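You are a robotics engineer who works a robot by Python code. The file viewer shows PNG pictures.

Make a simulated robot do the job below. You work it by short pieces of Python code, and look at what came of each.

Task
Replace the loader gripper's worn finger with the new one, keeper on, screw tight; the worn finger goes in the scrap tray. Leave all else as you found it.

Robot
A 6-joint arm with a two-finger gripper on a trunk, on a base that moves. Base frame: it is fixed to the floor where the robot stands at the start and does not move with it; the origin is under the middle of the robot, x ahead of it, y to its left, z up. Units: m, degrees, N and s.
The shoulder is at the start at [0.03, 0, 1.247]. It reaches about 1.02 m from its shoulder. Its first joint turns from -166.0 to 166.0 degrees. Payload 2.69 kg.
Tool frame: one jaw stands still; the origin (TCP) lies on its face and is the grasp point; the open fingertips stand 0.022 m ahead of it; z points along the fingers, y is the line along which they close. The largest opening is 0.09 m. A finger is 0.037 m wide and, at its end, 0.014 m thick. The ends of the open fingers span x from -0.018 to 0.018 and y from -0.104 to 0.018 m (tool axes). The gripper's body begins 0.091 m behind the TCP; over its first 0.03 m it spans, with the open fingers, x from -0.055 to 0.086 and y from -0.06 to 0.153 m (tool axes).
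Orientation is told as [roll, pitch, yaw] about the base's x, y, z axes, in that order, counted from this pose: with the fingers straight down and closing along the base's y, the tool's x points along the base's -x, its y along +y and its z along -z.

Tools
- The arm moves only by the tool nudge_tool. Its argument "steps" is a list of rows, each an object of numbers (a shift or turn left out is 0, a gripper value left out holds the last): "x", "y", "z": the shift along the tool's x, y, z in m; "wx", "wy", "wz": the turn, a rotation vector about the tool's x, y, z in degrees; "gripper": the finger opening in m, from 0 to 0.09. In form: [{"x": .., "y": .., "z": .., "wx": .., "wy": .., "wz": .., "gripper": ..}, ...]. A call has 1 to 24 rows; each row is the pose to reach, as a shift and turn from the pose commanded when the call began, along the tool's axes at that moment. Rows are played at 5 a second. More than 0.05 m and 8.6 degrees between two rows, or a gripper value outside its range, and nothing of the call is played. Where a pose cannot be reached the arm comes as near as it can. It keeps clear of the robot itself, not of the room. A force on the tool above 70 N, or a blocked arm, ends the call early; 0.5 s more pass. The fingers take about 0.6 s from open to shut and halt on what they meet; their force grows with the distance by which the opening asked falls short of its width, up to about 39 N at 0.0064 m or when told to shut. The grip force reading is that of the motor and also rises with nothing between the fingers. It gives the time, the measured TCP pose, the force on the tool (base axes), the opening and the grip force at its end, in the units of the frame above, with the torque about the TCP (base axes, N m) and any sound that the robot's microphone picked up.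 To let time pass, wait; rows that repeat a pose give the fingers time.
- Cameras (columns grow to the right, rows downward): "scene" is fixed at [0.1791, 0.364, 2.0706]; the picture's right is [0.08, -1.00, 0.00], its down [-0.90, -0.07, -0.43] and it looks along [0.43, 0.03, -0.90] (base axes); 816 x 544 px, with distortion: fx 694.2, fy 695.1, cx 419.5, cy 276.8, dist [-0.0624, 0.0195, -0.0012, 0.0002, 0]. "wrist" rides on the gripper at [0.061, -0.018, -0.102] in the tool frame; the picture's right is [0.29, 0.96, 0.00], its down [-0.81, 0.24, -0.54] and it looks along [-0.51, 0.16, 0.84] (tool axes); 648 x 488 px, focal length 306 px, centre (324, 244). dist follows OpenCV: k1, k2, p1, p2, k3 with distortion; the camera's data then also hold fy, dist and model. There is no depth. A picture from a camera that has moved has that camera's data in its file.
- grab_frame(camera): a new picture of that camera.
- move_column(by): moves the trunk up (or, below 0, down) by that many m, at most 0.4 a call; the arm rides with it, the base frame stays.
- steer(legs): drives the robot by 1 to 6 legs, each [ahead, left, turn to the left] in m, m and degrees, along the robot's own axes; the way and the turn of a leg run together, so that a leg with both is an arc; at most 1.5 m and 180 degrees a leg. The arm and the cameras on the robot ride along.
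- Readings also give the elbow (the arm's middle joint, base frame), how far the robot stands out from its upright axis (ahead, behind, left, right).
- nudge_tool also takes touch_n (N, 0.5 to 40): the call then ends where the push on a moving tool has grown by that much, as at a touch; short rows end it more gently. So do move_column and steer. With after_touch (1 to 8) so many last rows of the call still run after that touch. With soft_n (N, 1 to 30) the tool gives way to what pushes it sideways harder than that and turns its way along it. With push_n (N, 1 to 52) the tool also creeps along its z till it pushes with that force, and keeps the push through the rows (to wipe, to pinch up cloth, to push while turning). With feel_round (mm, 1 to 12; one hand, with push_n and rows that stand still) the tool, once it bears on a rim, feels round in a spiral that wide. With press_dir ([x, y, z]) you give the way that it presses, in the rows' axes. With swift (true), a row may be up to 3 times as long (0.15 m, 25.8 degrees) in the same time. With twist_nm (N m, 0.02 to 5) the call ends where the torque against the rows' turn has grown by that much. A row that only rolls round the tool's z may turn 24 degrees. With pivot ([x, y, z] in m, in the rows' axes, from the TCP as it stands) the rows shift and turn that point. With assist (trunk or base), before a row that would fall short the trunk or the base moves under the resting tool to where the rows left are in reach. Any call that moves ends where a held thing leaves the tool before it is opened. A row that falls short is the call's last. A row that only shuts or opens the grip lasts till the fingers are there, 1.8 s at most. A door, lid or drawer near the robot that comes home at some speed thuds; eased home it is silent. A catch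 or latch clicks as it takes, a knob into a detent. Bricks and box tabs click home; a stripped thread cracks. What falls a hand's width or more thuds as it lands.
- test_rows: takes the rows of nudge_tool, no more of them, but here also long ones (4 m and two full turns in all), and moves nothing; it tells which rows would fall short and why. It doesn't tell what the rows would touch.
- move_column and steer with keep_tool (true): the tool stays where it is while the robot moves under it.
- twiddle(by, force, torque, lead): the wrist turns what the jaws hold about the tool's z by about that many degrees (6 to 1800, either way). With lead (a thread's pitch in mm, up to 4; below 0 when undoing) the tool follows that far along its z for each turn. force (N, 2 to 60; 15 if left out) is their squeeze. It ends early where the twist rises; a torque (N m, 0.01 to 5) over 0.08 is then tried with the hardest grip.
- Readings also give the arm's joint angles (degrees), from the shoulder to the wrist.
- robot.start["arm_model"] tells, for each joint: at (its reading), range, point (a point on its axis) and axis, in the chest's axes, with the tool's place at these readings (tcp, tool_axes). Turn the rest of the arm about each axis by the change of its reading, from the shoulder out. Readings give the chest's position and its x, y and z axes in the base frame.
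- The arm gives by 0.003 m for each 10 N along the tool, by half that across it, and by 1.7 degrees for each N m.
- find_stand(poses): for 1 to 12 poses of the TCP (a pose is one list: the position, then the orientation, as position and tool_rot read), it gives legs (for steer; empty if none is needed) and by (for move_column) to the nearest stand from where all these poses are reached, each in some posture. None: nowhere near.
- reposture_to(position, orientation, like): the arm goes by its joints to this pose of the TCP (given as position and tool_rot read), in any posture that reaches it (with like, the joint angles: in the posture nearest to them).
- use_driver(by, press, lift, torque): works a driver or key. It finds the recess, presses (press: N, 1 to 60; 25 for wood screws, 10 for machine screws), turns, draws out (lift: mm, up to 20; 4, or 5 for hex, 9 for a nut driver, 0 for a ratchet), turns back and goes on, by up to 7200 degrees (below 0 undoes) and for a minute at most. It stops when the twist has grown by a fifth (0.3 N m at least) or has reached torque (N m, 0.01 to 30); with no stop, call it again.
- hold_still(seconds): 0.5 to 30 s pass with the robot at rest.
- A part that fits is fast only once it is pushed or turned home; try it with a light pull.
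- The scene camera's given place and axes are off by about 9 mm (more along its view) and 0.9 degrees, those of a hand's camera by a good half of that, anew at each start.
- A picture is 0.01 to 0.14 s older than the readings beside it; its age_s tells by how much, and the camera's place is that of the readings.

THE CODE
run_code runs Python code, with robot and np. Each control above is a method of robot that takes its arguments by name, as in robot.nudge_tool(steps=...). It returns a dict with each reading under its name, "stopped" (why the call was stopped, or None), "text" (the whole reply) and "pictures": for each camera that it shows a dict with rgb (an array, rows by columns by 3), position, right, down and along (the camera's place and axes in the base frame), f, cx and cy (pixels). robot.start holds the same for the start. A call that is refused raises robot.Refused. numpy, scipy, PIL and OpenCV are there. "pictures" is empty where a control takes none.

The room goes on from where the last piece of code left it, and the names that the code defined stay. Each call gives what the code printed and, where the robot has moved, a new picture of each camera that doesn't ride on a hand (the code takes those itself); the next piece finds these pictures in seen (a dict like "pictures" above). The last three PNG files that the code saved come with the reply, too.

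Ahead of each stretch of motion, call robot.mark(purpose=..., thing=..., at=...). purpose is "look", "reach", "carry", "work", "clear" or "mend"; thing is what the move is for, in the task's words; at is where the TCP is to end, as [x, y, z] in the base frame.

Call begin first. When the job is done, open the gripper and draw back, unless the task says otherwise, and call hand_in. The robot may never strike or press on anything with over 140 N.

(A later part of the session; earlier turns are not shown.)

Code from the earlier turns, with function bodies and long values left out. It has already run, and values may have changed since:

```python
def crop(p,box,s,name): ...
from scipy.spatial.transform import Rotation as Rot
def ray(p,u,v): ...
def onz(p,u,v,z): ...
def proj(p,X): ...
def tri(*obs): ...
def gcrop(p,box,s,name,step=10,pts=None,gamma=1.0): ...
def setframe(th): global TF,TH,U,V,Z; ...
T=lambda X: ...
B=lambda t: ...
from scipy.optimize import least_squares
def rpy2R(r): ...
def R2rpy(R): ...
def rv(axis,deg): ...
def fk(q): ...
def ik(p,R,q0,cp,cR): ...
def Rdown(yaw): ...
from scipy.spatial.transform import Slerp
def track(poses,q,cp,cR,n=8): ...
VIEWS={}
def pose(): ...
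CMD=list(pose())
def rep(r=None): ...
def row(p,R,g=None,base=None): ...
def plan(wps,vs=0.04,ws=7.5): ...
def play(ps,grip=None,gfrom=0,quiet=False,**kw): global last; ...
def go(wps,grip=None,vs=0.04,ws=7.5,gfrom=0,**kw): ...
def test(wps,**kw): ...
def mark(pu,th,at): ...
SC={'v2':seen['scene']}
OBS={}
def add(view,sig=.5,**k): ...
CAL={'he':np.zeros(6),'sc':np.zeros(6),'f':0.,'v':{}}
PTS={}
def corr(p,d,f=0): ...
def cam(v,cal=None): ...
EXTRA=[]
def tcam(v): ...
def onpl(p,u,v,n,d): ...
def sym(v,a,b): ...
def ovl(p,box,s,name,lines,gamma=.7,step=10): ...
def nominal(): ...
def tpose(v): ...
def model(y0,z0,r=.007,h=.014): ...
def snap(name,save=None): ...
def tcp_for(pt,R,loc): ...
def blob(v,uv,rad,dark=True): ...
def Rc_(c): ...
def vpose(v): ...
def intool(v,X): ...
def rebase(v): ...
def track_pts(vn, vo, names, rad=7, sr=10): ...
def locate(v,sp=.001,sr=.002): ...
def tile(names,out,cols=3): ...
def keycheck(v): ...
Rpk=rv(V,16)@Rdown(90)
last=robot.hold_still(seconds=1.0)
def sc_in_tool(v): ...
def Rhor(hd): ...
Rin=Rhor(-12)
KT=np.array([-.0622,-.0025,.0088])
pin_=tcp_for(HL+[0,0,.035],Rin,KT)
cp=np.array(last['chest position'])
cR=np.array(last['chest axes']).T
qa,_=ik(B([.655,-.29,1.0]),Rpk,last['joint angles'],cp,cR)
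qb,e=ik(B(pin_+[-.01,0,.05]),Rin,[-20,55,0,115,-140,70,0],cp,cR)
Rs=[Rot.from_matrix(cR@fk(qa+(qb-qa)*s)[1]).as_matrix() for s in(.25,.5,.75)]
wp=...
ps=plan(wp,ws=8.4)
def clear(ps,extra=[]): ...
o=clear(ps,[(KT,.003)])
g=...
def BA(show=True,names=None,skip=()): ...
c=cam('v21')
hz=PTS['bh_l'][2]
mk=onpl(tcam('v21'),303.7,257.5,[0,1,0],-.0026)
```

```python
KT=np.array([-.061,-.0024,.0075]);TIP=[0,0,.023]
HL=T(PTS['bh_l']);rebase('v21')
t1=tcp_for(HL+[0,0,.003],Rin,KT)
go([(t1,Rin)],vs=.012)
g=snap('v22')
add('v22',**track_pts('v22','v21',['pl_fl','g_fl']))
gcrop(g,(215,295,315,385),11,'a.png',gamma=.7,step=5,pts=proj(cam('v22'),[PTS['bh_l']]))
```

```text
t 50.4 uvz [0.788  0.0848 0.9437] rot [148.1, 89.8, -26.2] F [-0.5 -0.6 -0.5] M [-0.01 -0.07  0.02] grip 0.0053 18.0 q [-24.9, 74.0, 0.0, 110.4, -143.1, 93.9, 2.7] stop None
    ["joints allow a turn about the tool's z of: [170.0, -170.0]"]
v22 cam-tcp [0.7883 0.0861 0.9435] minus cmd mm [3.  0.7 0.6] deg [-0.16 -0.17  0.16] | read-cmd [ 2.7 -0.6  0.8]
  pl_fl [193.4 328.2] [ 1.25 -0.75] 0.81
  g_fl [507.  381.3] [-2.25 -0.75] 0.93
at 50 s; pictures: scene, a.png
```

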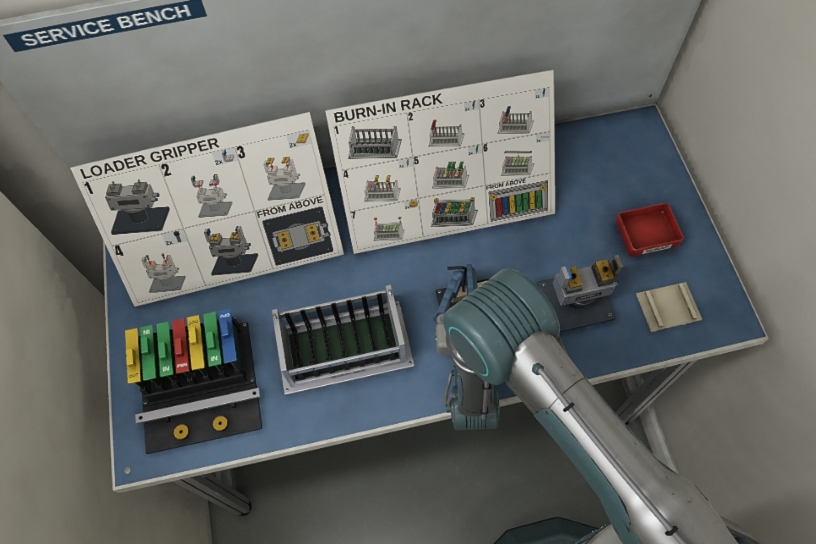

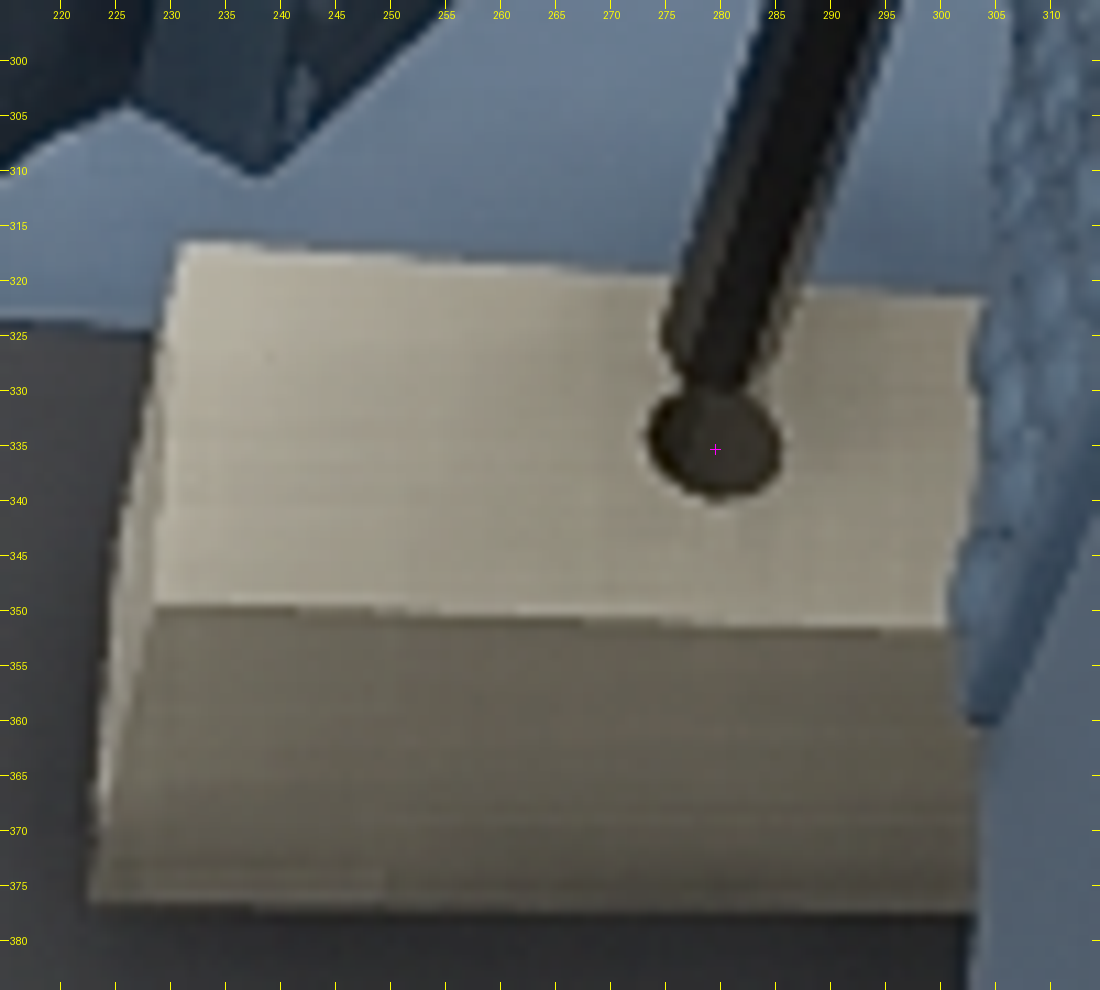

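```python
add('v22',bh_l=(279.4,334.7),pl_fl=(193.4,328.2),bk_nl=(228.5,349.5),bk_fl=(230.8,316.2));add('v21',bk_nl=(218.4,376.5),bk_fl=(221.3,344.6))
for n in('bk_nl','bk_fl'): PTS[n]=onz(cam('v21'),*OBS[('v21',n)][0],PTS['bh_l'][2])
locate('v22');h=intool('v22',PTS['bh_l']);print('hole-tip',h-KT)
def shift(d,n=2,**kw):   # d in bench axes, from the commanded pose
    return play([(CMD[0]+B(np.array(d)*(i+1)/n),CMD[1]) for i in range(n)],**kw)
d=T(Rin@(h-KT));d[2]=-.001;print(d)
shift(d)
def holecheck(v):
    g=snap(v);add(v,**track_pts(v,'v22',['pl_fl','g_fl','bk_nl','bk_fl']));locate(v)
    h=intool(v,PTS['bh_l']);print('hole-tip tool',h-KT,'bench',T(Rin@(h-KT)))
    gcrop(g,(255,305,305,355),16,'a.png',gamma=.5,step=5,pts=[proj(cam(v),[PTS['bh_l']])[0],proj(tcam(v),KT)[0]]);return T(Rin@(h-KT))
d=holecheck('v23')
```

```text
loc v22 [ 0.1 -0.3 -1.8 -0.4  0.4 -0.5] rms 0.39 tcp [0.7869 0.0866 0.9446] [138.14  89.76 -36.21]
hole-tip [-0.0047  0.0013 -0.0016]
[-0.0018 -0.0009 -0.001 ]
t 51.3 uvz [0.785  0.0821 0.9417] rot [130.1, 89.9, -44.1] F [ 0.2 -0.1  0.1] M [-0.02 -0.04  0.  ] grip 0.0053 17.7 q [-24.7, 74.1, 0.0, 110.7, -143.3, 94.1, 2.9] stop None
    ["joints allow a turn about the tool's z of: [170.0, -170.0]"]
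v23 cam-tcp [0.7854 0.0844 0.9424] minus cmd mm [ 1.9 -0.1  0.5] deg [-0.19 -0.1   0.21] | read-cmd [ 1.6 -2.3 -0.2]
  pl_fl [192.9 324.2] [2.75 1.25] 0.48
  g_fl [503.6 378.3] [-1.5  1. ] 0.96
  bk_nl [224.6 344.6] [0.   1.25] 0.98
  bk_fl [226.6 312.3] [-0.75  1.75] 0.9
loc v23 [ 0.3 -1.  -0.9  0.3  0.9 -0.2] rms 0.59 tcp [0.7852 0.0845 0.9438] [128.76  89.74 -45.56]
hole-tip tool [-0.0038 -0.0011 -0.0003] bench [-0.      0.0012 -0.0038]
at 51 s; pictures: scene, a.png
```

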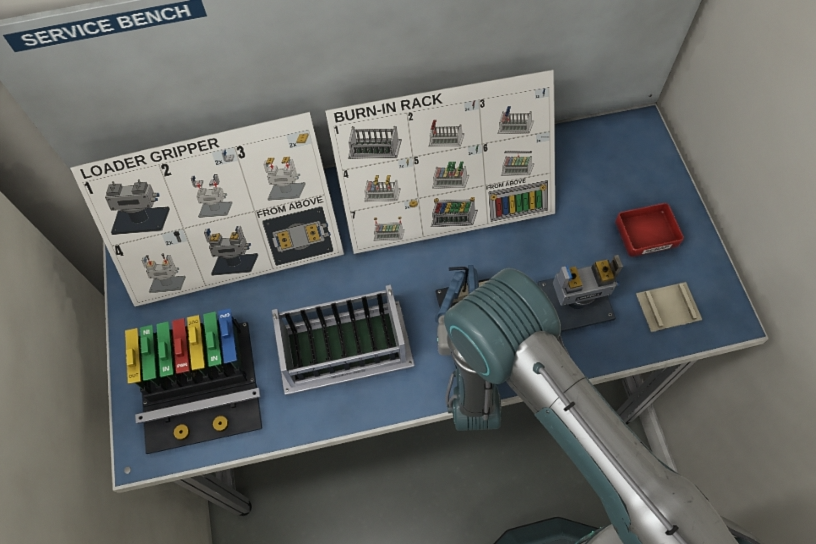

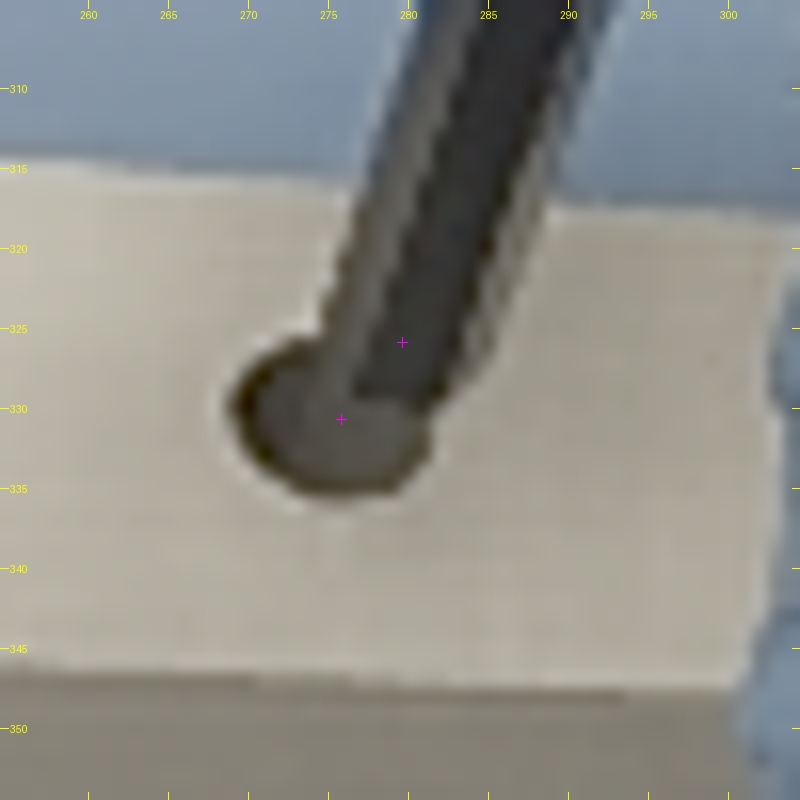

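```python
shift([0,.0011,-.0023])
d=holecheck('v24')
```

```text
t 52.1 uvz [0.7852 0.0836 0.9406] rot [145.2, 89.9, -29.1] F [ 0.6 -0.9 -0.6] M [ 0.03  0.01 -0.02] grip 0.0053 17.8 q [-24.8, 74.5, 0.0, 110.4, -143.2, 94.2, 3.0] stop None
    ["joints allow a turn about the tool's z of: [170.0, -170.0]"]
v24 cam-tcp [0.7849 0.0856 0.9408] minus cmd mm [1.5 0.  1.1] deg [-0.   -0.09  0.22] | read-cmd [ 1.7 -2.   1. ]
  pl_fl [189.8 330.6] [-3.5 10. ] 0.47
  g_fl [506.2 375.6] [-2.    0.75] 0.94
  bk_nl [226.7 340.6] [-1.5  0. ] 0.97
  bk_fl [228.9 308.3] [-1.75  0.25] 0.79
loc v24 [ 0.7 -0.4 -0.7  0.5  0.6 -1.3] rms 0.37 tcp [0.7845 0.0852 0.9417] [148.63  89.87 -25.64]
hole-tip tool [-0.0018 -0.0004  0.0006] bench [ 0.0007  0.0003 -0.0018]
at 52 s; pictures: scene, a.png
```

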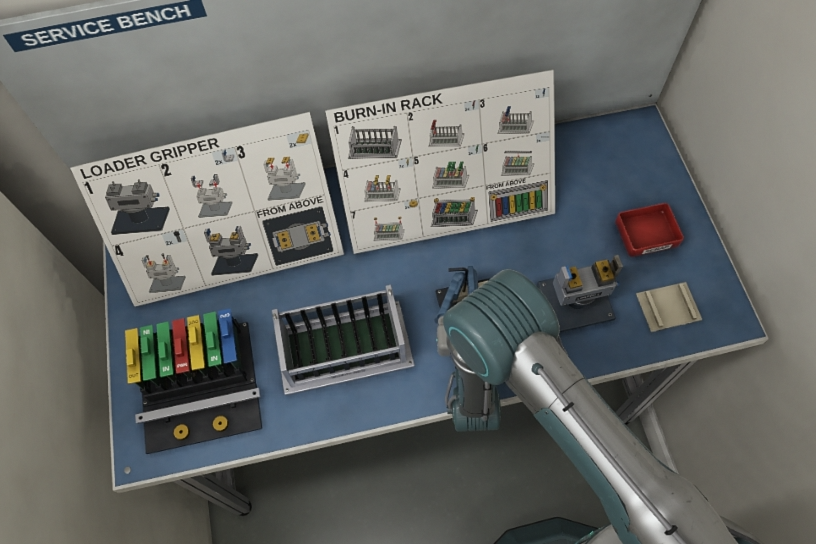

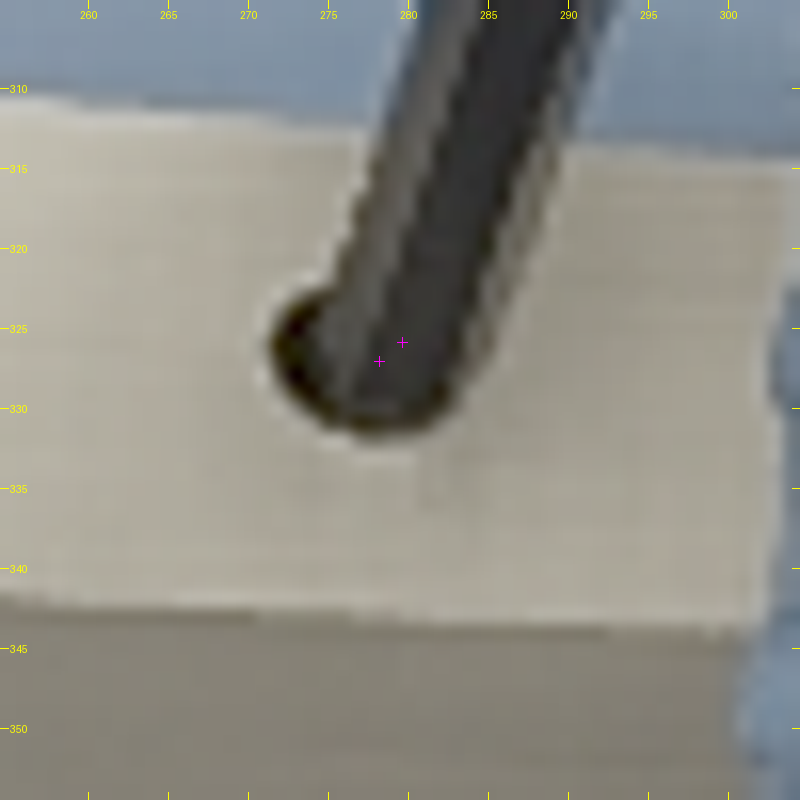

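```python
p0=CMD[0]+B([.0005,.0005,0])
mark('carry','hex key',T(p0)-[0,0,.015])
play([(p0-Z*dz,Rin) for dz in(.0003,.0006,.0012,.002,.003,.004,.005,.007,.009,.011,.013,.015)],touch_n=2.5)
d=holecheck('v25')
```

```text
t 54.9 uvz [0.7865 0.085  0.9249] rot [139.8, 89.8, -34.5] F [0.6 0.5 0.3] M [-0.04 -0.02  0.02] grip 0.0053 18.1 q [-24.9, 76.6, 0.0, 108.6, -143.1, 94.4, 3.1] stop None
    ["joints allow a turn about the tool's z of: [170.0, -170.0]"]
v25 cam-tcp [0.7853 0.0864 0.9265] minus cmd mm [1.3 0.3 1.8] deg [-0.18 -0.08  0.24] | read-cmd [ 2.5 -1.   0.3]
  pl_fl [200.8 302.5] [ 4.25 -0.25] 0.13
  g_fl [521.8 362.9] [-0.5   0.25] 0.94
  bk_nl [232.9 320.4] [-1.25  0.25] 0.95
  bk_fl [246.  298.3] [10. 10.] 0.68
loc v25 [ 0.4 -0.2 -0.   0.   0.4  0.1] rms 0.06 tcp [0.7853 0.086  0.9268] [127.05  89.79 -47.23]
hole-tip tool [0.0132 0.0005 0.    ] bench [-0.0001 -0.0005  0.0132]
at 55 s; pictures: scene, a.png
```

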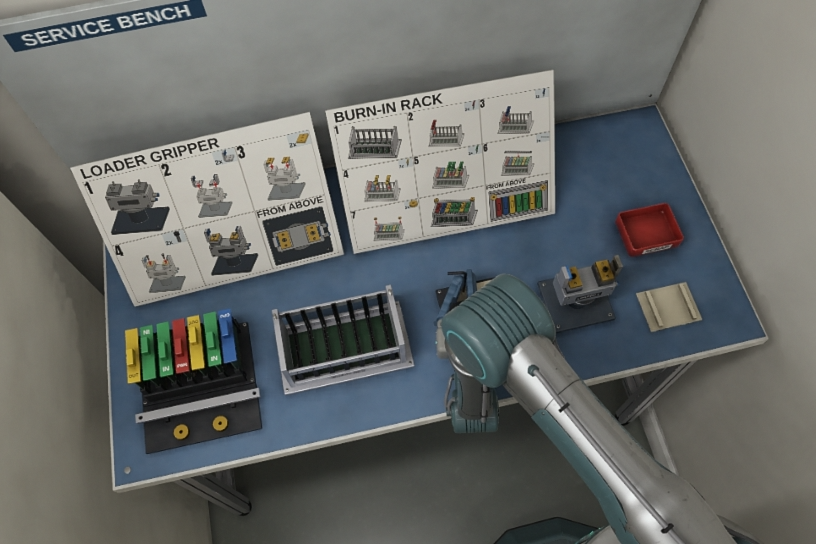

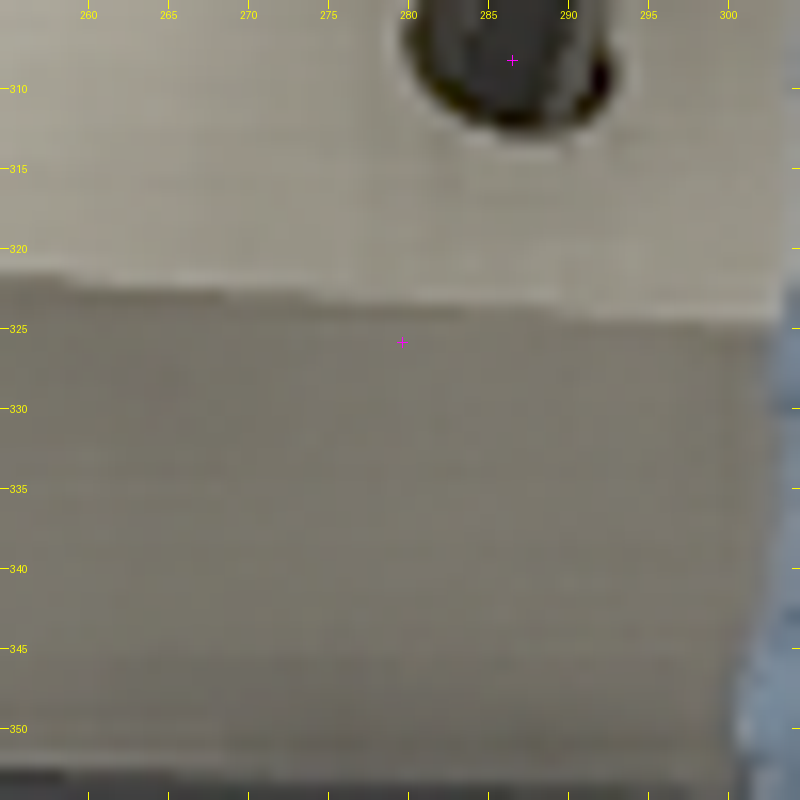

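```python
p0=CMD[0].copy()
play([(p0-Z*dz,Rin) for dz in(.0015,.003,.0045,.006)],touch_n=2.5)
mark('clear','hex key',T(CMD[0]-Rin[:,2]*.03+Z*.03))
play([tuple(CMD)]*2,grip=.02)
g=snap('v26','a.png')
```

```text
t 56.6 uvz [0.7849 0.085  0.9187] rot [121.4, 89.9, -53.0] F [ 0.3 -0.4 -0.7] M [-0.08 -0.03 -0.02] grip 0.0048 17.2 q [-25.1, 77.4, 0.0, 107.9, -142.9, 94.6, 3.1] stop stopped in row 4: the force on the tool changed by as much as was asked; the commanded pose now lies on the row's line, as far along as the tool got
    ["joints allow a turn about the tool's z of: [170.0, -170.0]", "stopped in row 4: the force on the tool changed by as much as was asked; the commanded pose now lies on the row's line, as far along as the tool got"]
t 57.4 uvz [0.7847 0.0854 0.9183] rot [-111.8, 89.7, 73.9] F [-0.1 -0.1 -0.1] M [ 0.02 -0.01  0.01] grip 0.02 0.0 q [-25.1, 77.5, 0.0, 107.9, -142.9, 94.5, 3.6] stop None
    ['mean force: [0.82, -0.26, -0.3]', "joints allow a turn about the tool's z of: [170.0, -170.0]"]
v26 cam-tcp [0.7834 0.0864 0.9191] minus cmd mm [-1.5  1.3  0.4] deg [ 0.22 -0.25  0.09] | read-cmd [-0.2  0.4 -0.4]
at 57 s; pictures: scene, a.png
```

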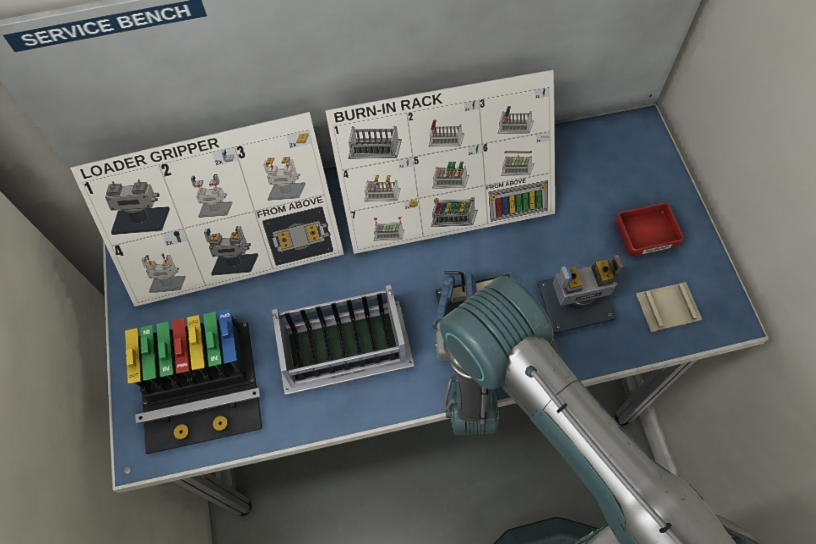

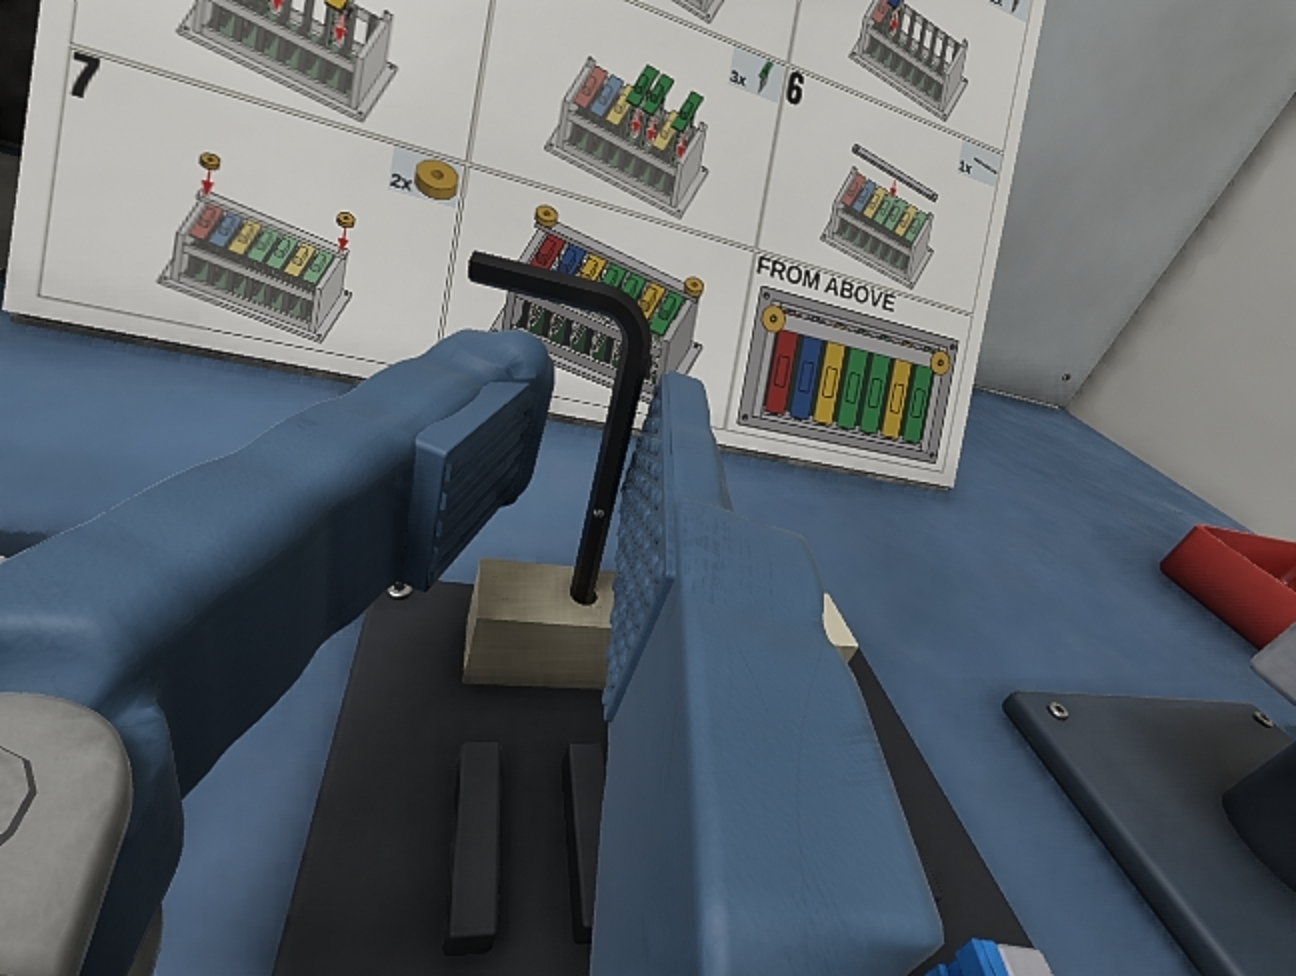

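```python
SC['v26']=seen['scene']
add('v26',**track_pts('v26','v25',['g_fl','bk_nl']));locate('v26');rebase('v26')
c0=T(CMD[0]);zt=T(Rin[:,2])
Rg=Rdown(72)
top=np.array([.793,.098,1.005])
qa,_=ik(B(c0-zt*.04+[0,0,.04]),Rin,last['joint angles'],cp,cR)
qb,e=ik(B(top),Rg,[-12,50,0,85,0,45,-60],cp,cR);print(qa.round(),qb.round())
Rs=[Rot.from_matrix(cR@fk(qa+(qb-qa)*s)[1]).as_matrix() for s in(.33,.66)]
Rm=Slerp([0,1],Rot.from_matrix([Rin,Rg]))([.33,.66]).as_matrix()
Rs=[Slerp([0,1],Rot.from_matrix([a_,b_]))(.5).as_matrix() for a_,b_ in zip(Rs,Rm)]
wp=[(c0-zt*.022+[0,0,.006],Rin),(c0-zt*.042+[0,0,.04],Rin),([.752,.097,1.0],Rs[0]),([.775,.098,1.015],Rs[1]),(top,Rg)]
WP_HV=wp
test(wp,vs=.025)
ps=plan(wp,vs=.025);o=clear(ps)
```

```text
g_fl [529.1 354.2] [0.   2.25] 0.96
  bk_nl [237.2 308.6] [0.25 3.  ] 0.9
loc v26 [-0.1 -1.2 -0.1  0.7  0.1 -0.2] rms 0.12 tcp [0.784  0.0866 0.9202] [-149.29   89.67   36.41]
[ -29.   72.    0.  117. -138.   97.    6.] [-13.  50.   0.  85.  -0.  45. -59.]
21 rows; qmin [ -36.   50.    0.   84. -141.   45.  -60.] qmax [-12.  77.   0. 117.   0.  97.   6.] end [-12.  50.   0.  85.   0.  45. -60.]
every row is in reach
{'loader': np.float64(0.051), 'rack': np.float64(0.01), 'newf': np.float64(0.003), 'wall': np.float64(0.432), 'poster': np.float64(0.064), 'tray': np.float64(0.259)}
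at 57 s; pictures: scene
```

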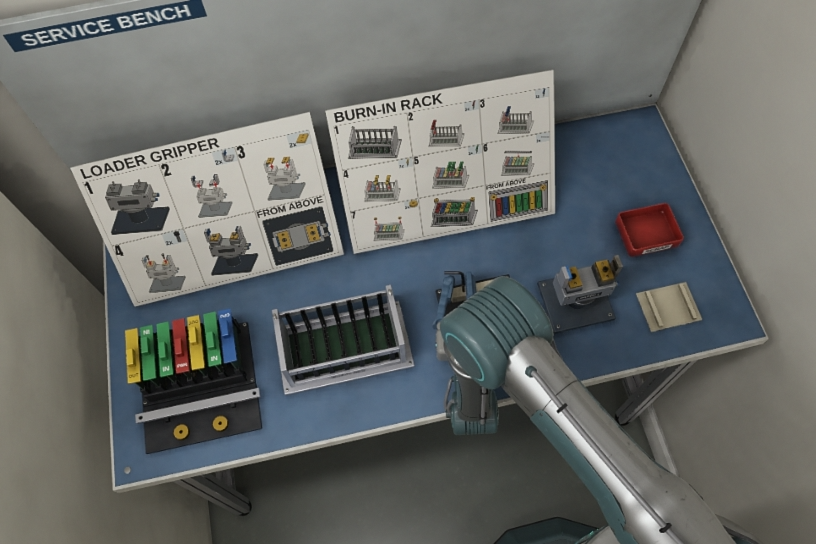

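```python
Rs=[Rot.from_matrix(cR@fk(qa+(qb-qa)*s)[1]).as_matrix() for s in(.33,.66)]
Rs=[Slerp([0,1],Rot.from_matrix([a_,b_]))(.68).as_matrix() for a_,b_ in zip(Rs,Rm)]
wp=[(c0-zt*.022+[0,0,.007],Rin),(c0-zt*.042+[0,0,.045],Rin),([.752,.095,1.005],Rs[0]),([.775,.097,1.018],Rs[1]),(top,Rg)]
WP_HV=wp
test(wp,vs=.025)
ps=plan(wp,vs=.025);o=clear(ps)
if o['rack']>.018:
    mark('reach','hex key',[.793,.096,.95])
    play(ps)
    g=snap('v27','a.png')
```

```text
21 rows; qmin [ -35.   49.    0.   85. -142.   45.  -60.] qmax [-12.  77.   0. 118.   0.  97.   7.] end [-12.  50.   0.  85.   0.  45. -60.]
every row is in reach
{'loader': np.float64(0.051), 'rack': np.float64(0.017), 'newf': np.float64(0.003), 'wall': np.float64(0.432), 'poster': np.float64(0.064), 'tray': np.float64(0.258)}
at 57 s; pictures: scene
```

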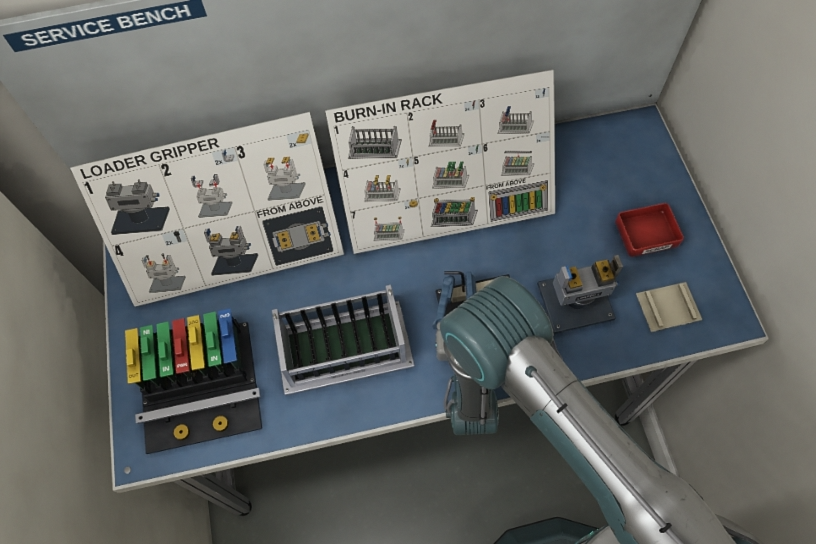

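```python
wp=[(c0-zt*.022+[0,0,.007],Rin),(c0-zt*.042+[0,-.008,.052],Rin),([.752,.080,1.012],Rs[0]),([.775,.088,1.02],Rs[1]),(top,Rg)]
WP_HV=wp
ps=plan(wp,vs=.025);o=clear(ps);test(wp,vs=.025)
if o['rack']>.02:
    mark('reach','hex key',[.793,.096,.95])
    play(ps)
    g=snap('v27','a.png')
```

```text
{'loader': np.float64(0.051), 'rack': np.float64(0.024), 'newf': np.float64(0.004), 'wall': np.float64(0.431), 'poster': np.float64(0.064), 'tray': np.float64(0.259)}
21 rows; qmin [ -33.   48.    0.   85. -141.   45.  -60.] qmax [-12.  77.   0. 119.   0.  97.   7.] end [-12.  50.   0.  85.   0.  45. -60.]
every row is in reach
t 62.2 uvz [0.7943 0.0955 1.0055] rot [0.3, 0.0, 89.4] F [-0.1 -0.3 -0.1] M [-0.03  0.02  0.01] grip 0.02 0.0 q [-12.3, 49.4, 0.0, 85.1, 0.4, 45.6, -59.8] stop None
    ["joints allow a turn about the tool's z of: [230.0, -110.0]"]
v27 cam-tcp [0.7957 0.0967 1.0061] minus cmd mm [ 2.7 -1.3  1.1] deg [ 0.24  0.5  -0.07] | read-cmd [ 1.3 -2.5  0.5]
at 62 s; pictures: scene, a.png
```

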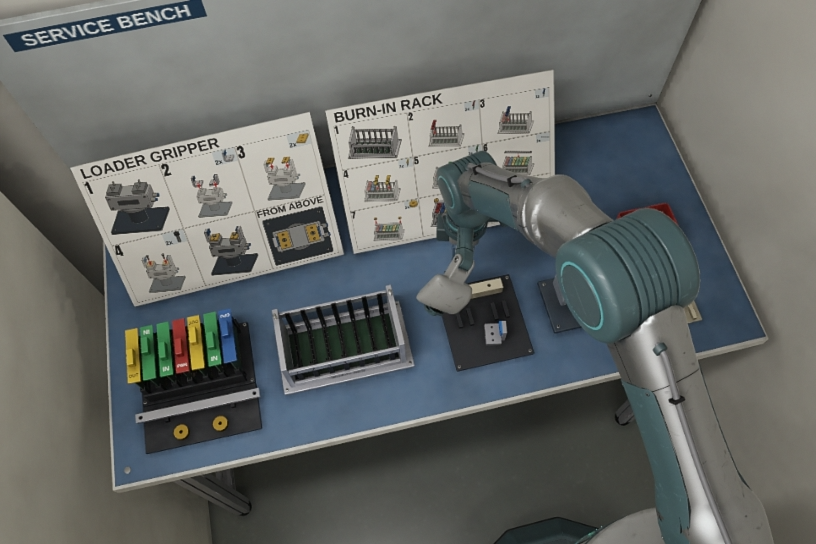

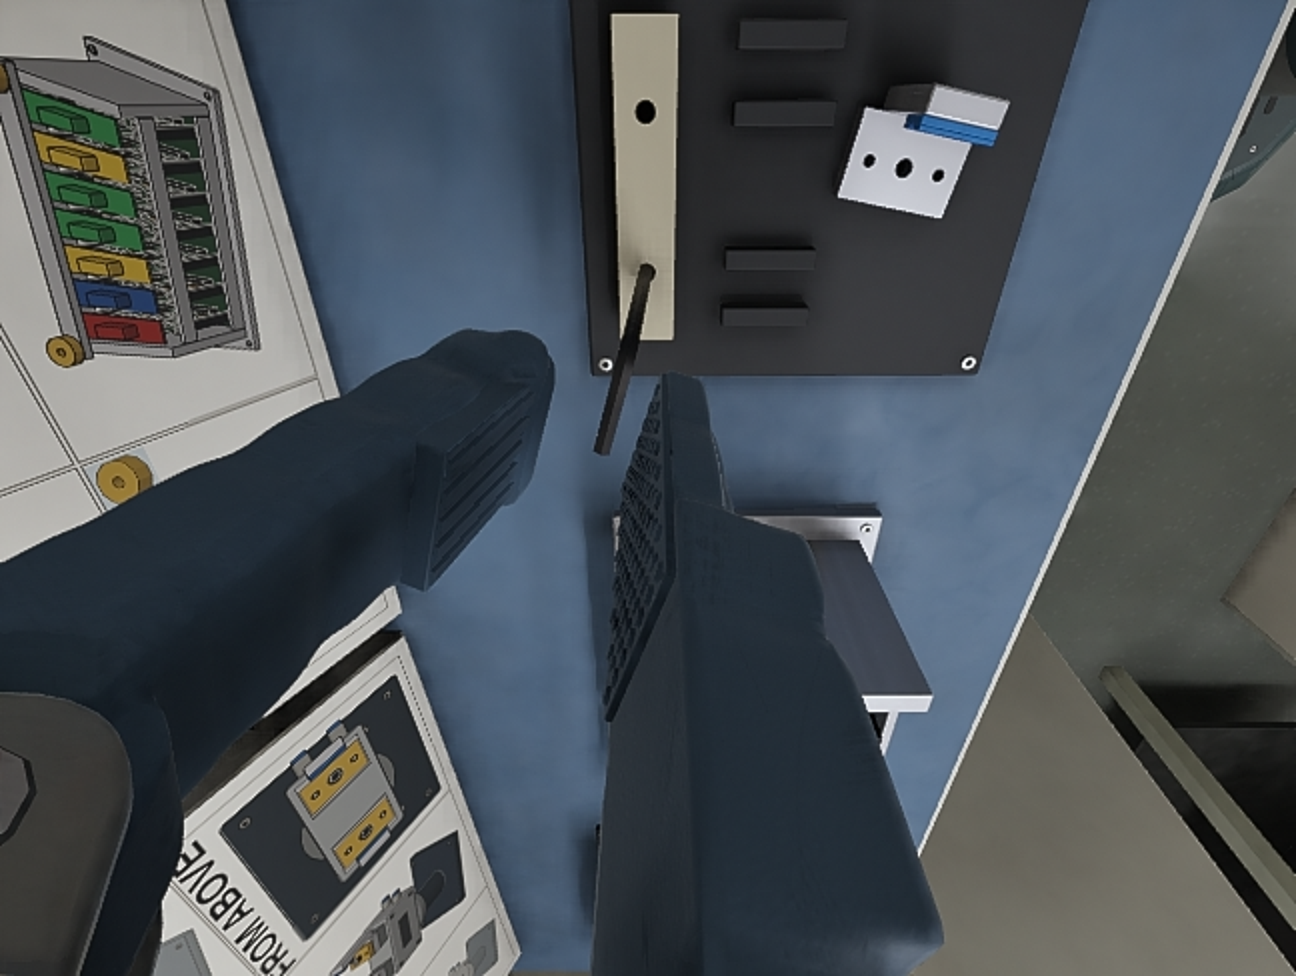

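```python
gcrop(VIEWS['v27'],(285,120,350,235),8,'a1.png',step=5,gamma=.6)
gcrop(VIEWS['v26'],(225,115,335,310),4.7,'a2.png',step=10,gamma=.7)
tile(['a1.png','a2.png'],'a.png',2)
gcrop(VIEWS['v27'],(410,35,515,115),11,'b.png',step=5)
import os
for i in range(1,7):
    if os.path.exists('a%d.png'%i): os.remove('a%d.png'%i)
_tile=tile
def tile(names,out,cols=3):
    _tile(names,out,cols)
    for n in names: os.remove(n)
for n,uv,r in [('bh_r',(322.5,55.5),8),('pl_fl',(302.5,182),2.5),('pl_nl',(484,181),2.5),('f_c',(451.5,83.5),7),('f_n',(468.5,87.5),5),('f_f',(434,80),5)]:
    b=blob('v27',uv,r);print(n,b,proj(cam('v27'),PTS[n]) if n in PTS else '');add('v27',**{n:b})
```

```text
bh_r (np.float64(322.28), np.float64(55.51)) [[322.7824  53.899 ]]
pl_fl (np.float64(302.26), np.float64(182.0)) [[302.6648 181.3822]]
pl_nl (np.float64(484.02), np.float64(181.01)) [[484.1304 180.5207]]
f_c (np.float64(451.45), np.float64(83.68)) [[452.0216  82.4493]]
f_n (np.float64(468.62), np.float64(87.4)) [[469.4352  86.1886]]
f_f (np.float64(434.11), np.float64(79.95))
at 62 s; pictures: a.png, b.png
```

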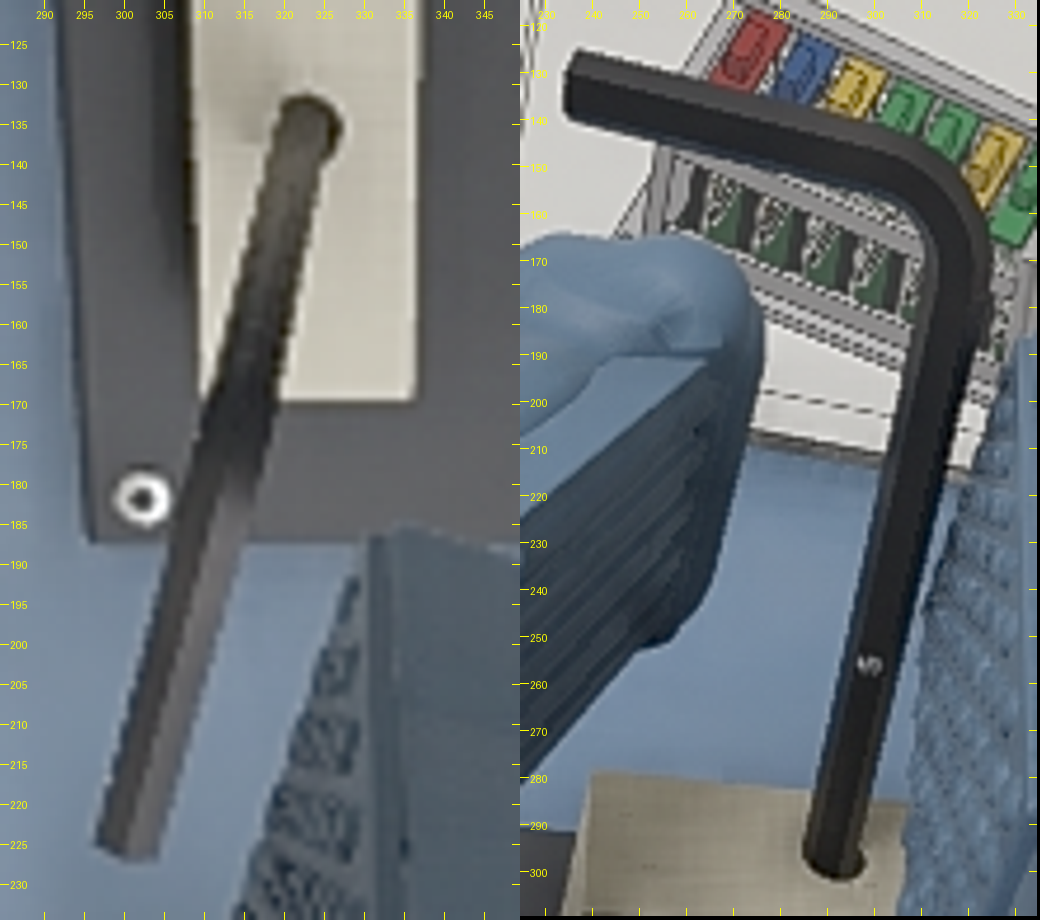

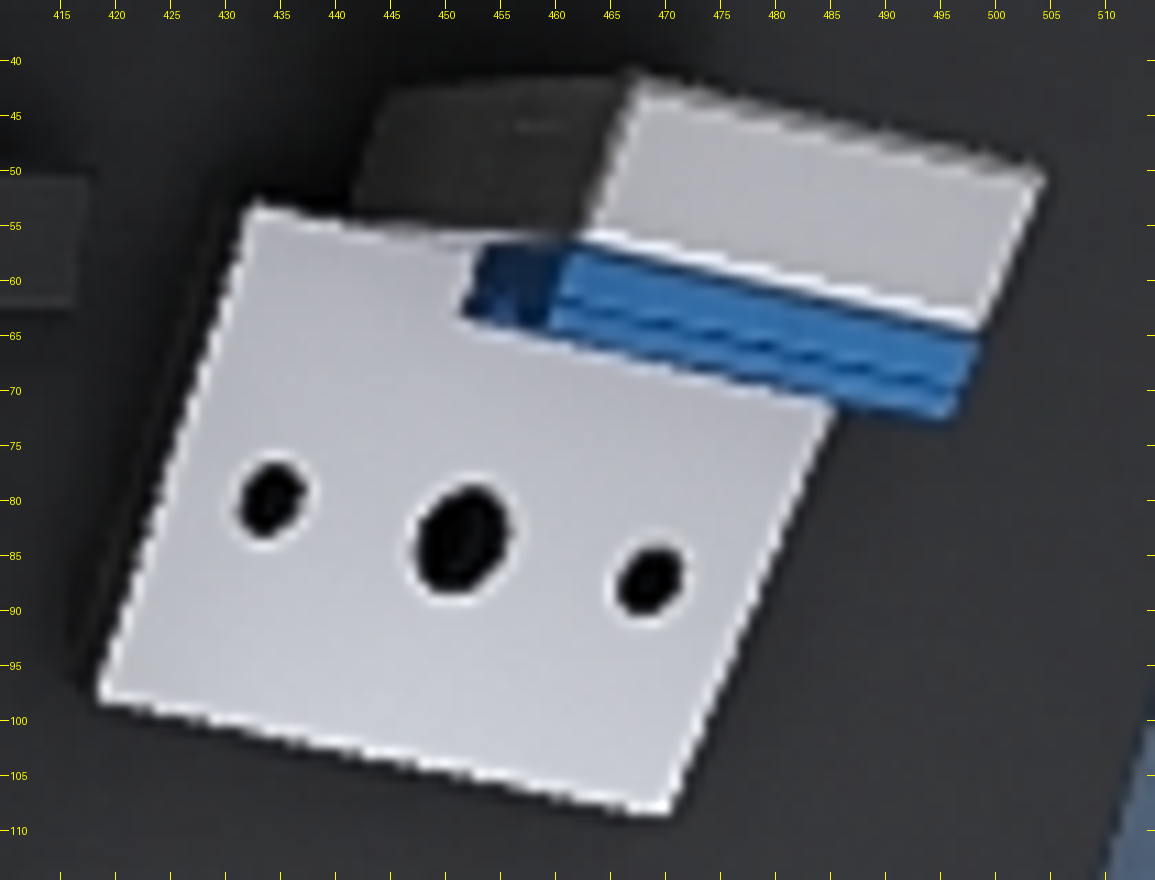

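```python
from scipy.ndimage import map_coordinates
add('v27',bh_l=(323.2,135.6),bk_nl=(336.6,169.7));add('sc',f_f=(491.2,326.6));add('v26',bh_l=(291.5,297.6),bk_fl=(239.8,278.4))
add('v27',n_fr=(467,41.5),n_nr=(504.6,50),n_nl=(498.8,64.6),n_fl=(462.3,56.2))
add('sc',.6,n_fr=(505.7,320.3),n_nr=(506.7,332.6));add('v1',.7,n_fr=(435.3,315.3),n_nr=(444,307));add('v0',.7,n_fr=(483.3,367.3),n_nr=(489,360))
BA(names=['bh_l','bh_r','f_c','f_n','f_f','n_fr','n_nr','sR'],skip=('v23','v24','v25'))
c=cam('v27');zf=PTS['f_c'][2];zt_=(PTS['n_fr'][2]+PTS['n_nr'][2])/2
fc=onz(c,*OBS[('v27','f_c')][0],zf);ax=onz(c,*OBS[('v27','f_f')][0],zf)-onz(c,*OBS[('v27','f_n')][0],zf);print('pins',np.linalg.norm(ax),'heading',np.degrees(np.arctan2(*T(ax)[1::-1])));ax/=np.linalg.norm(ax);FF=np.stack([ax,np.cross(Z,ax),Z],1)
for n,uv,z in [('base fr',(432,52.7),zf),('base fl',(418,98.2),zf),('base nl',(470.3,108.8),zf),('bl fr',(467,41.5),zt_),('bl nr',(504.6,50),zt_),('bl nl',(498.8,64.6),zt_),('bl fl',(462.3,56.2),zt_),('pad n',(496,70.5),zt_),('pad nn',(495.5,72.6),zt_-.002),('hole e',(437.2,80),zf),('hole e',(431,80),zf),('c e',(455.8,83.7),zf),('c e',(447.2,83.7),zf)]: print(n,((onz(c,*uv,z)-fc)@FF*1e3).round(1))
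def centre_obs(v,Xs,Ds,rad=.0027,search=5):
    c=cam(v) if isinstance(v,str) else v;A=c['rgb'].astype(float);A=np.log(A+12);out=[]
    for X,D in zip(Xs,Ds):
        a,b=proj(c,[X,X+D*.002]);t=(b-a)/np.linalg.norm(b-a);n=np.array([-t[1],t[0]])
        hw=rad*c['f']/((X-c['position'])@c['along']);s=np.arange(-hw-search-3,hw+search+3,.1)
        pr=np.stack([np.mean([map_coordinates(A[...,k],((a+t*j)[None]+s[:,None]*n)[:,::-1].T,order=1) for j in(-1.5,-.5,.5,1.5)],0) for k in range(3)],1).mean(1)
        G=np.zeros(len(s));G[6:-6]=pr[12:]-pr[:-12]
        best=(-9,)
        for w_ in np.arange(int(hw*20*.85),int(hw*20*1.2)):
            sc_=np.minimum(-G[:-w_],G[w_:])+.3*(G[w_:]-G[:-w_]);i=sc_.argmax()
            if sc_[i]>best[0]: best=(sc_[i],(s[i]+s[i+w_])/2,w_/10)
        out.append((a+n*best[1],n,best[0]))
    return out
L1,L2=.092,.0325
def keyframe(x): return x[:3],Rot.from_rotvec(x[3:]).as_matrix()   # columns: short arm, normal, long arm (to the tip)
def fitkey(x,spec,ends,hole=None):
    for it in range(2):
        o,R=keyframe(x);ob=[]
        for v,ls,ss in spec:
            loc=[np.array([0,0,l]) for l in ls]+[np.array([s,0,0]) for s in ss]
            r=centre_obs(v,[o+R@l for l in loc],[R[:,2]]*len(ls)+[R[:,0]]*len(ss),search=5 if it==0 else 2)
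            ob+=[(cam(v) if isinstance(v,str) else v,l,uv,n) for l,(uv,n,q) in zip(loc,r) if q>.25]
        x0=x.copy()
        def f(x):
            o,R=keyframe(x);r=[(proj(c,o+R@l)[0]-uv)@n/.3 for c,l,uv,n in ob]
            for v,l,uv in ends: r+=list((proj(cam(v) if isinstance(v,str) else v,o+R@np.array(l))[0]-uv)/.7)
            if hole is not None: r+=list(((hole-o)@R-[0,0,L1-.0215])/[.0005,.0005,.001])
            return np.r_[r,(x-x0)/np.r_[[.01]*3,[.2]*3]]
        s=least_squares(f,x,x_scale='jac',loss='soft_l1');x=s.x
    print('n',len(ob),'rms',np.sqrt((s.fun**2).mean()).round(2));return x
def kinit(o,sh,lg):
    lg=np.array(lg)/np.linalg.norm(lg);sh=np.array(sh)-lg*(lg@sh);sh/=np.linalg.norm(sh)
    return np.r_[o,Rot.from_matrix(np.stack([sh,np.cross(lg,sh),lg],1)).as_rotvec()]
def kshow(x):
    o,R=keyframe(x);print('corner',T(o),'short',T(R[:,0]),'hd',np.degrees(np.arctan2(*T(R[:,0])[1::-1])).round(1),'long',T(R[:,2]),'tip',T(o+R[:,2]*L1))
E,e=tri((cam('v26'),234.7,132.7),(cam('v27'),300.5,223.7));print(T(E),e)
sh=rv(Z,72)@U;o=E-sh*L2+Z*.002
kx=fitkey(kinit(o,sh,PTS['bh_l']-o),[('v26',np.arange(.02,.066,.005),[.012,.018,.024,.029]),('v27',np.arange(.015,.062,.008),[.012,.018,.024,.029])],[('v26',[L2,0,0],(234.7,132.7)),('v27',[L2,0,0],(300.5,223.7))],PTS['bh_l']);kshow(kx)
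```

```text
cost 21.3 n 164 he [ 0.0023  0.0013 -0.0014  0.0038 -0.0006 -0.0125] sd [0.0007 0.0006 0.0008 0.0018 0.0018 0.0019] f 0.08
bh_l [0.7935 0.0862 0.8784] [0.7 0.6 0.9] {'sc': 0.2, 'v0': 0.2, 'v1': 0.2, 'v21': 0.1, 'v22': 0.2, 'v27': 0.2, 'v26': 0.1}
bh_r [0.7933 0.0363 0.8784] [0.7 0.6 0.9] {'sc': 0.0, 'v0': 0.1, 'v27': 0.0}
f_c [0.7017 0.0549 0.8645] [0.7 0.6 1.2] {'sc': 0.1, 'v0': 0.1, 'v27': 0.0}
f_n [0.6889 0.0574 0.8646] [0.7 0.6 1.1] {'sc': 0.1, 'v0': 0.2, 'v1': 0.1, 'v27': 0.0}
f_f [0.7144 0.0524 0.8643] [0.8 0.6 1.8] {'v27': 0.0, 'sc': 0.0}
n_fr [0.709  0.0302 0.8962] [0.7 0.6 1.1] {'v27': 0.1, 'sc': 0.5, 'v1': 0.2, 'v0': 0.5}
n_nr [0.6856 0.0348 0.8959] [0.7 0.6 1.1] {'v27': 0.1, 'sc': 0.4, 'v1': 0.2, 'v0': 0.3}
sR [ 0.7312 -0.1528  0.9795] [1.3 0.7 3.3] {'v2': 0.0, 'sc': 0.1}
pins 0.026058094730665476 heading -11.2290269359071
base fr [ 20.5 -15.2   0. ]
base fl [20.2 13.3  0. ]
base nl [-20.4  13.1   0. ]
bl fr [ 11.8 -22.7  31.5]
bl nr [-11.8 -22.8  31.5]
bl nl [-12.  -15.3  31.5]
bl fl [ 11.5 -15.4  31.5]
pad n [-11.8 -12.1  31.5]
pad nn [-13.  -11.1  29.5]
hole e [10.9 -0.4  0. ]
hole e [15.2  0.4  0. ]
c e [-3.1 -0.5  0. ]
c e [3.  0.6 0. ]
[0.8079 0.1229 0.9457] [array([1.2, 1.1]), array([-0.1,  0.9])]
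n 24 rms 0.8
corner [0.7988 0.0911 0.9487] short [ 0.269   0.96   -0.0775] hd 74.3 long [-0.0659 -0.0619 -0.9959] tip [0.7928 0.0854 0.8571]
at 62 s; pictures: none, as the robot has not moved
```

```python
def grasp_from_key(kx,loc):
    o,R=keyframe(kx);Rt=np.stack([-R[:,0],np.cross(R[:,2],-R[:,0]),R[:,2]],1)
    return T(o-Rt@np.array(loc)),Rt
rebase('v27')
g1,Rg=grasp_from_key(kx,[.0065,-.008,.024]);g2,_=grasp_from_key(kx,[.0065,-.004,.0015])
mark('reach','hex key',g2)
go([(g1,Rg),(g2,Rg)],vs=.014,grip=.014)
g=snap('v28','b.png')
add('v28',**track_pts('v28','v27',['pl_fl','pl_nl','f_c','f_n','f_f','bk_nl']));locate('v28')
def keylines(kx):
    o,R=keyframe(kx);a=np.linspace(0,np.pi/2,8);r=.0075
    return o+np.r_[[[L2,0,0]],np.stack([r-r*np.sin(a),0*a,r-r*np.cos(a)],1),[[0,0,L1]]]@R.T
print(intool('v28',kx[:3]),intool('v28',keylines(kx)[-1]))
ovl(g,(270,100,370,310),4.5,'a.png',[proj(cam('v28'),keylines(kx))],gamma=.5)
```

```text
t 63.8 uvz [0.7956 0.0977 0.9481] rot [2.6, 4.5, 91.7] F [-0.7  0.2 -0.4] M [ 0.02  0.   -0.01] grip 0.014 0.0 q [-13.6, 57.0, 0.0, 80.0, -3.6, 47.2, -57.9] stop None
    ["joints allow a turn about the tool's z of: [230.0, -110.0]"]
v28 cam-tcp [0.7955 0.0991 0.9492] minus cmd mm [-1.4  0.6 -0.7] deg [-0.07 -0.08 -0.01] | read-cmd [-1.3 -0.9 -1.8]
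  pl_fl [288.2 217.2] [0.25 0.5 ] 0.88
  pl_nl [503.2 218.2] [1. 0.] 0.96
  f_c [473.  104.5] [ 0.75 -0.25] 0.98
  f_n [492.7 109.6] [ 0.75 -0.25] 0.98
  f_f [452.8  99.2] [ 0.75 -0.25] 0.99
  bk_nl [325.4 204.1] [-6.75  0.  ] 0.95
loc v28 [ 0.3 -0.3  1.  -0.1 -0.9  0.2] rms 3.88 tcp [0.7953 0.0993 0.9481] [ 2.54  4.47 91.79]
[ 0.007  -0.0057 -0.0003] [ 0.0069 -0.0055  0.0917]
at 64 s; pictures: scene, b.png, a.png
```

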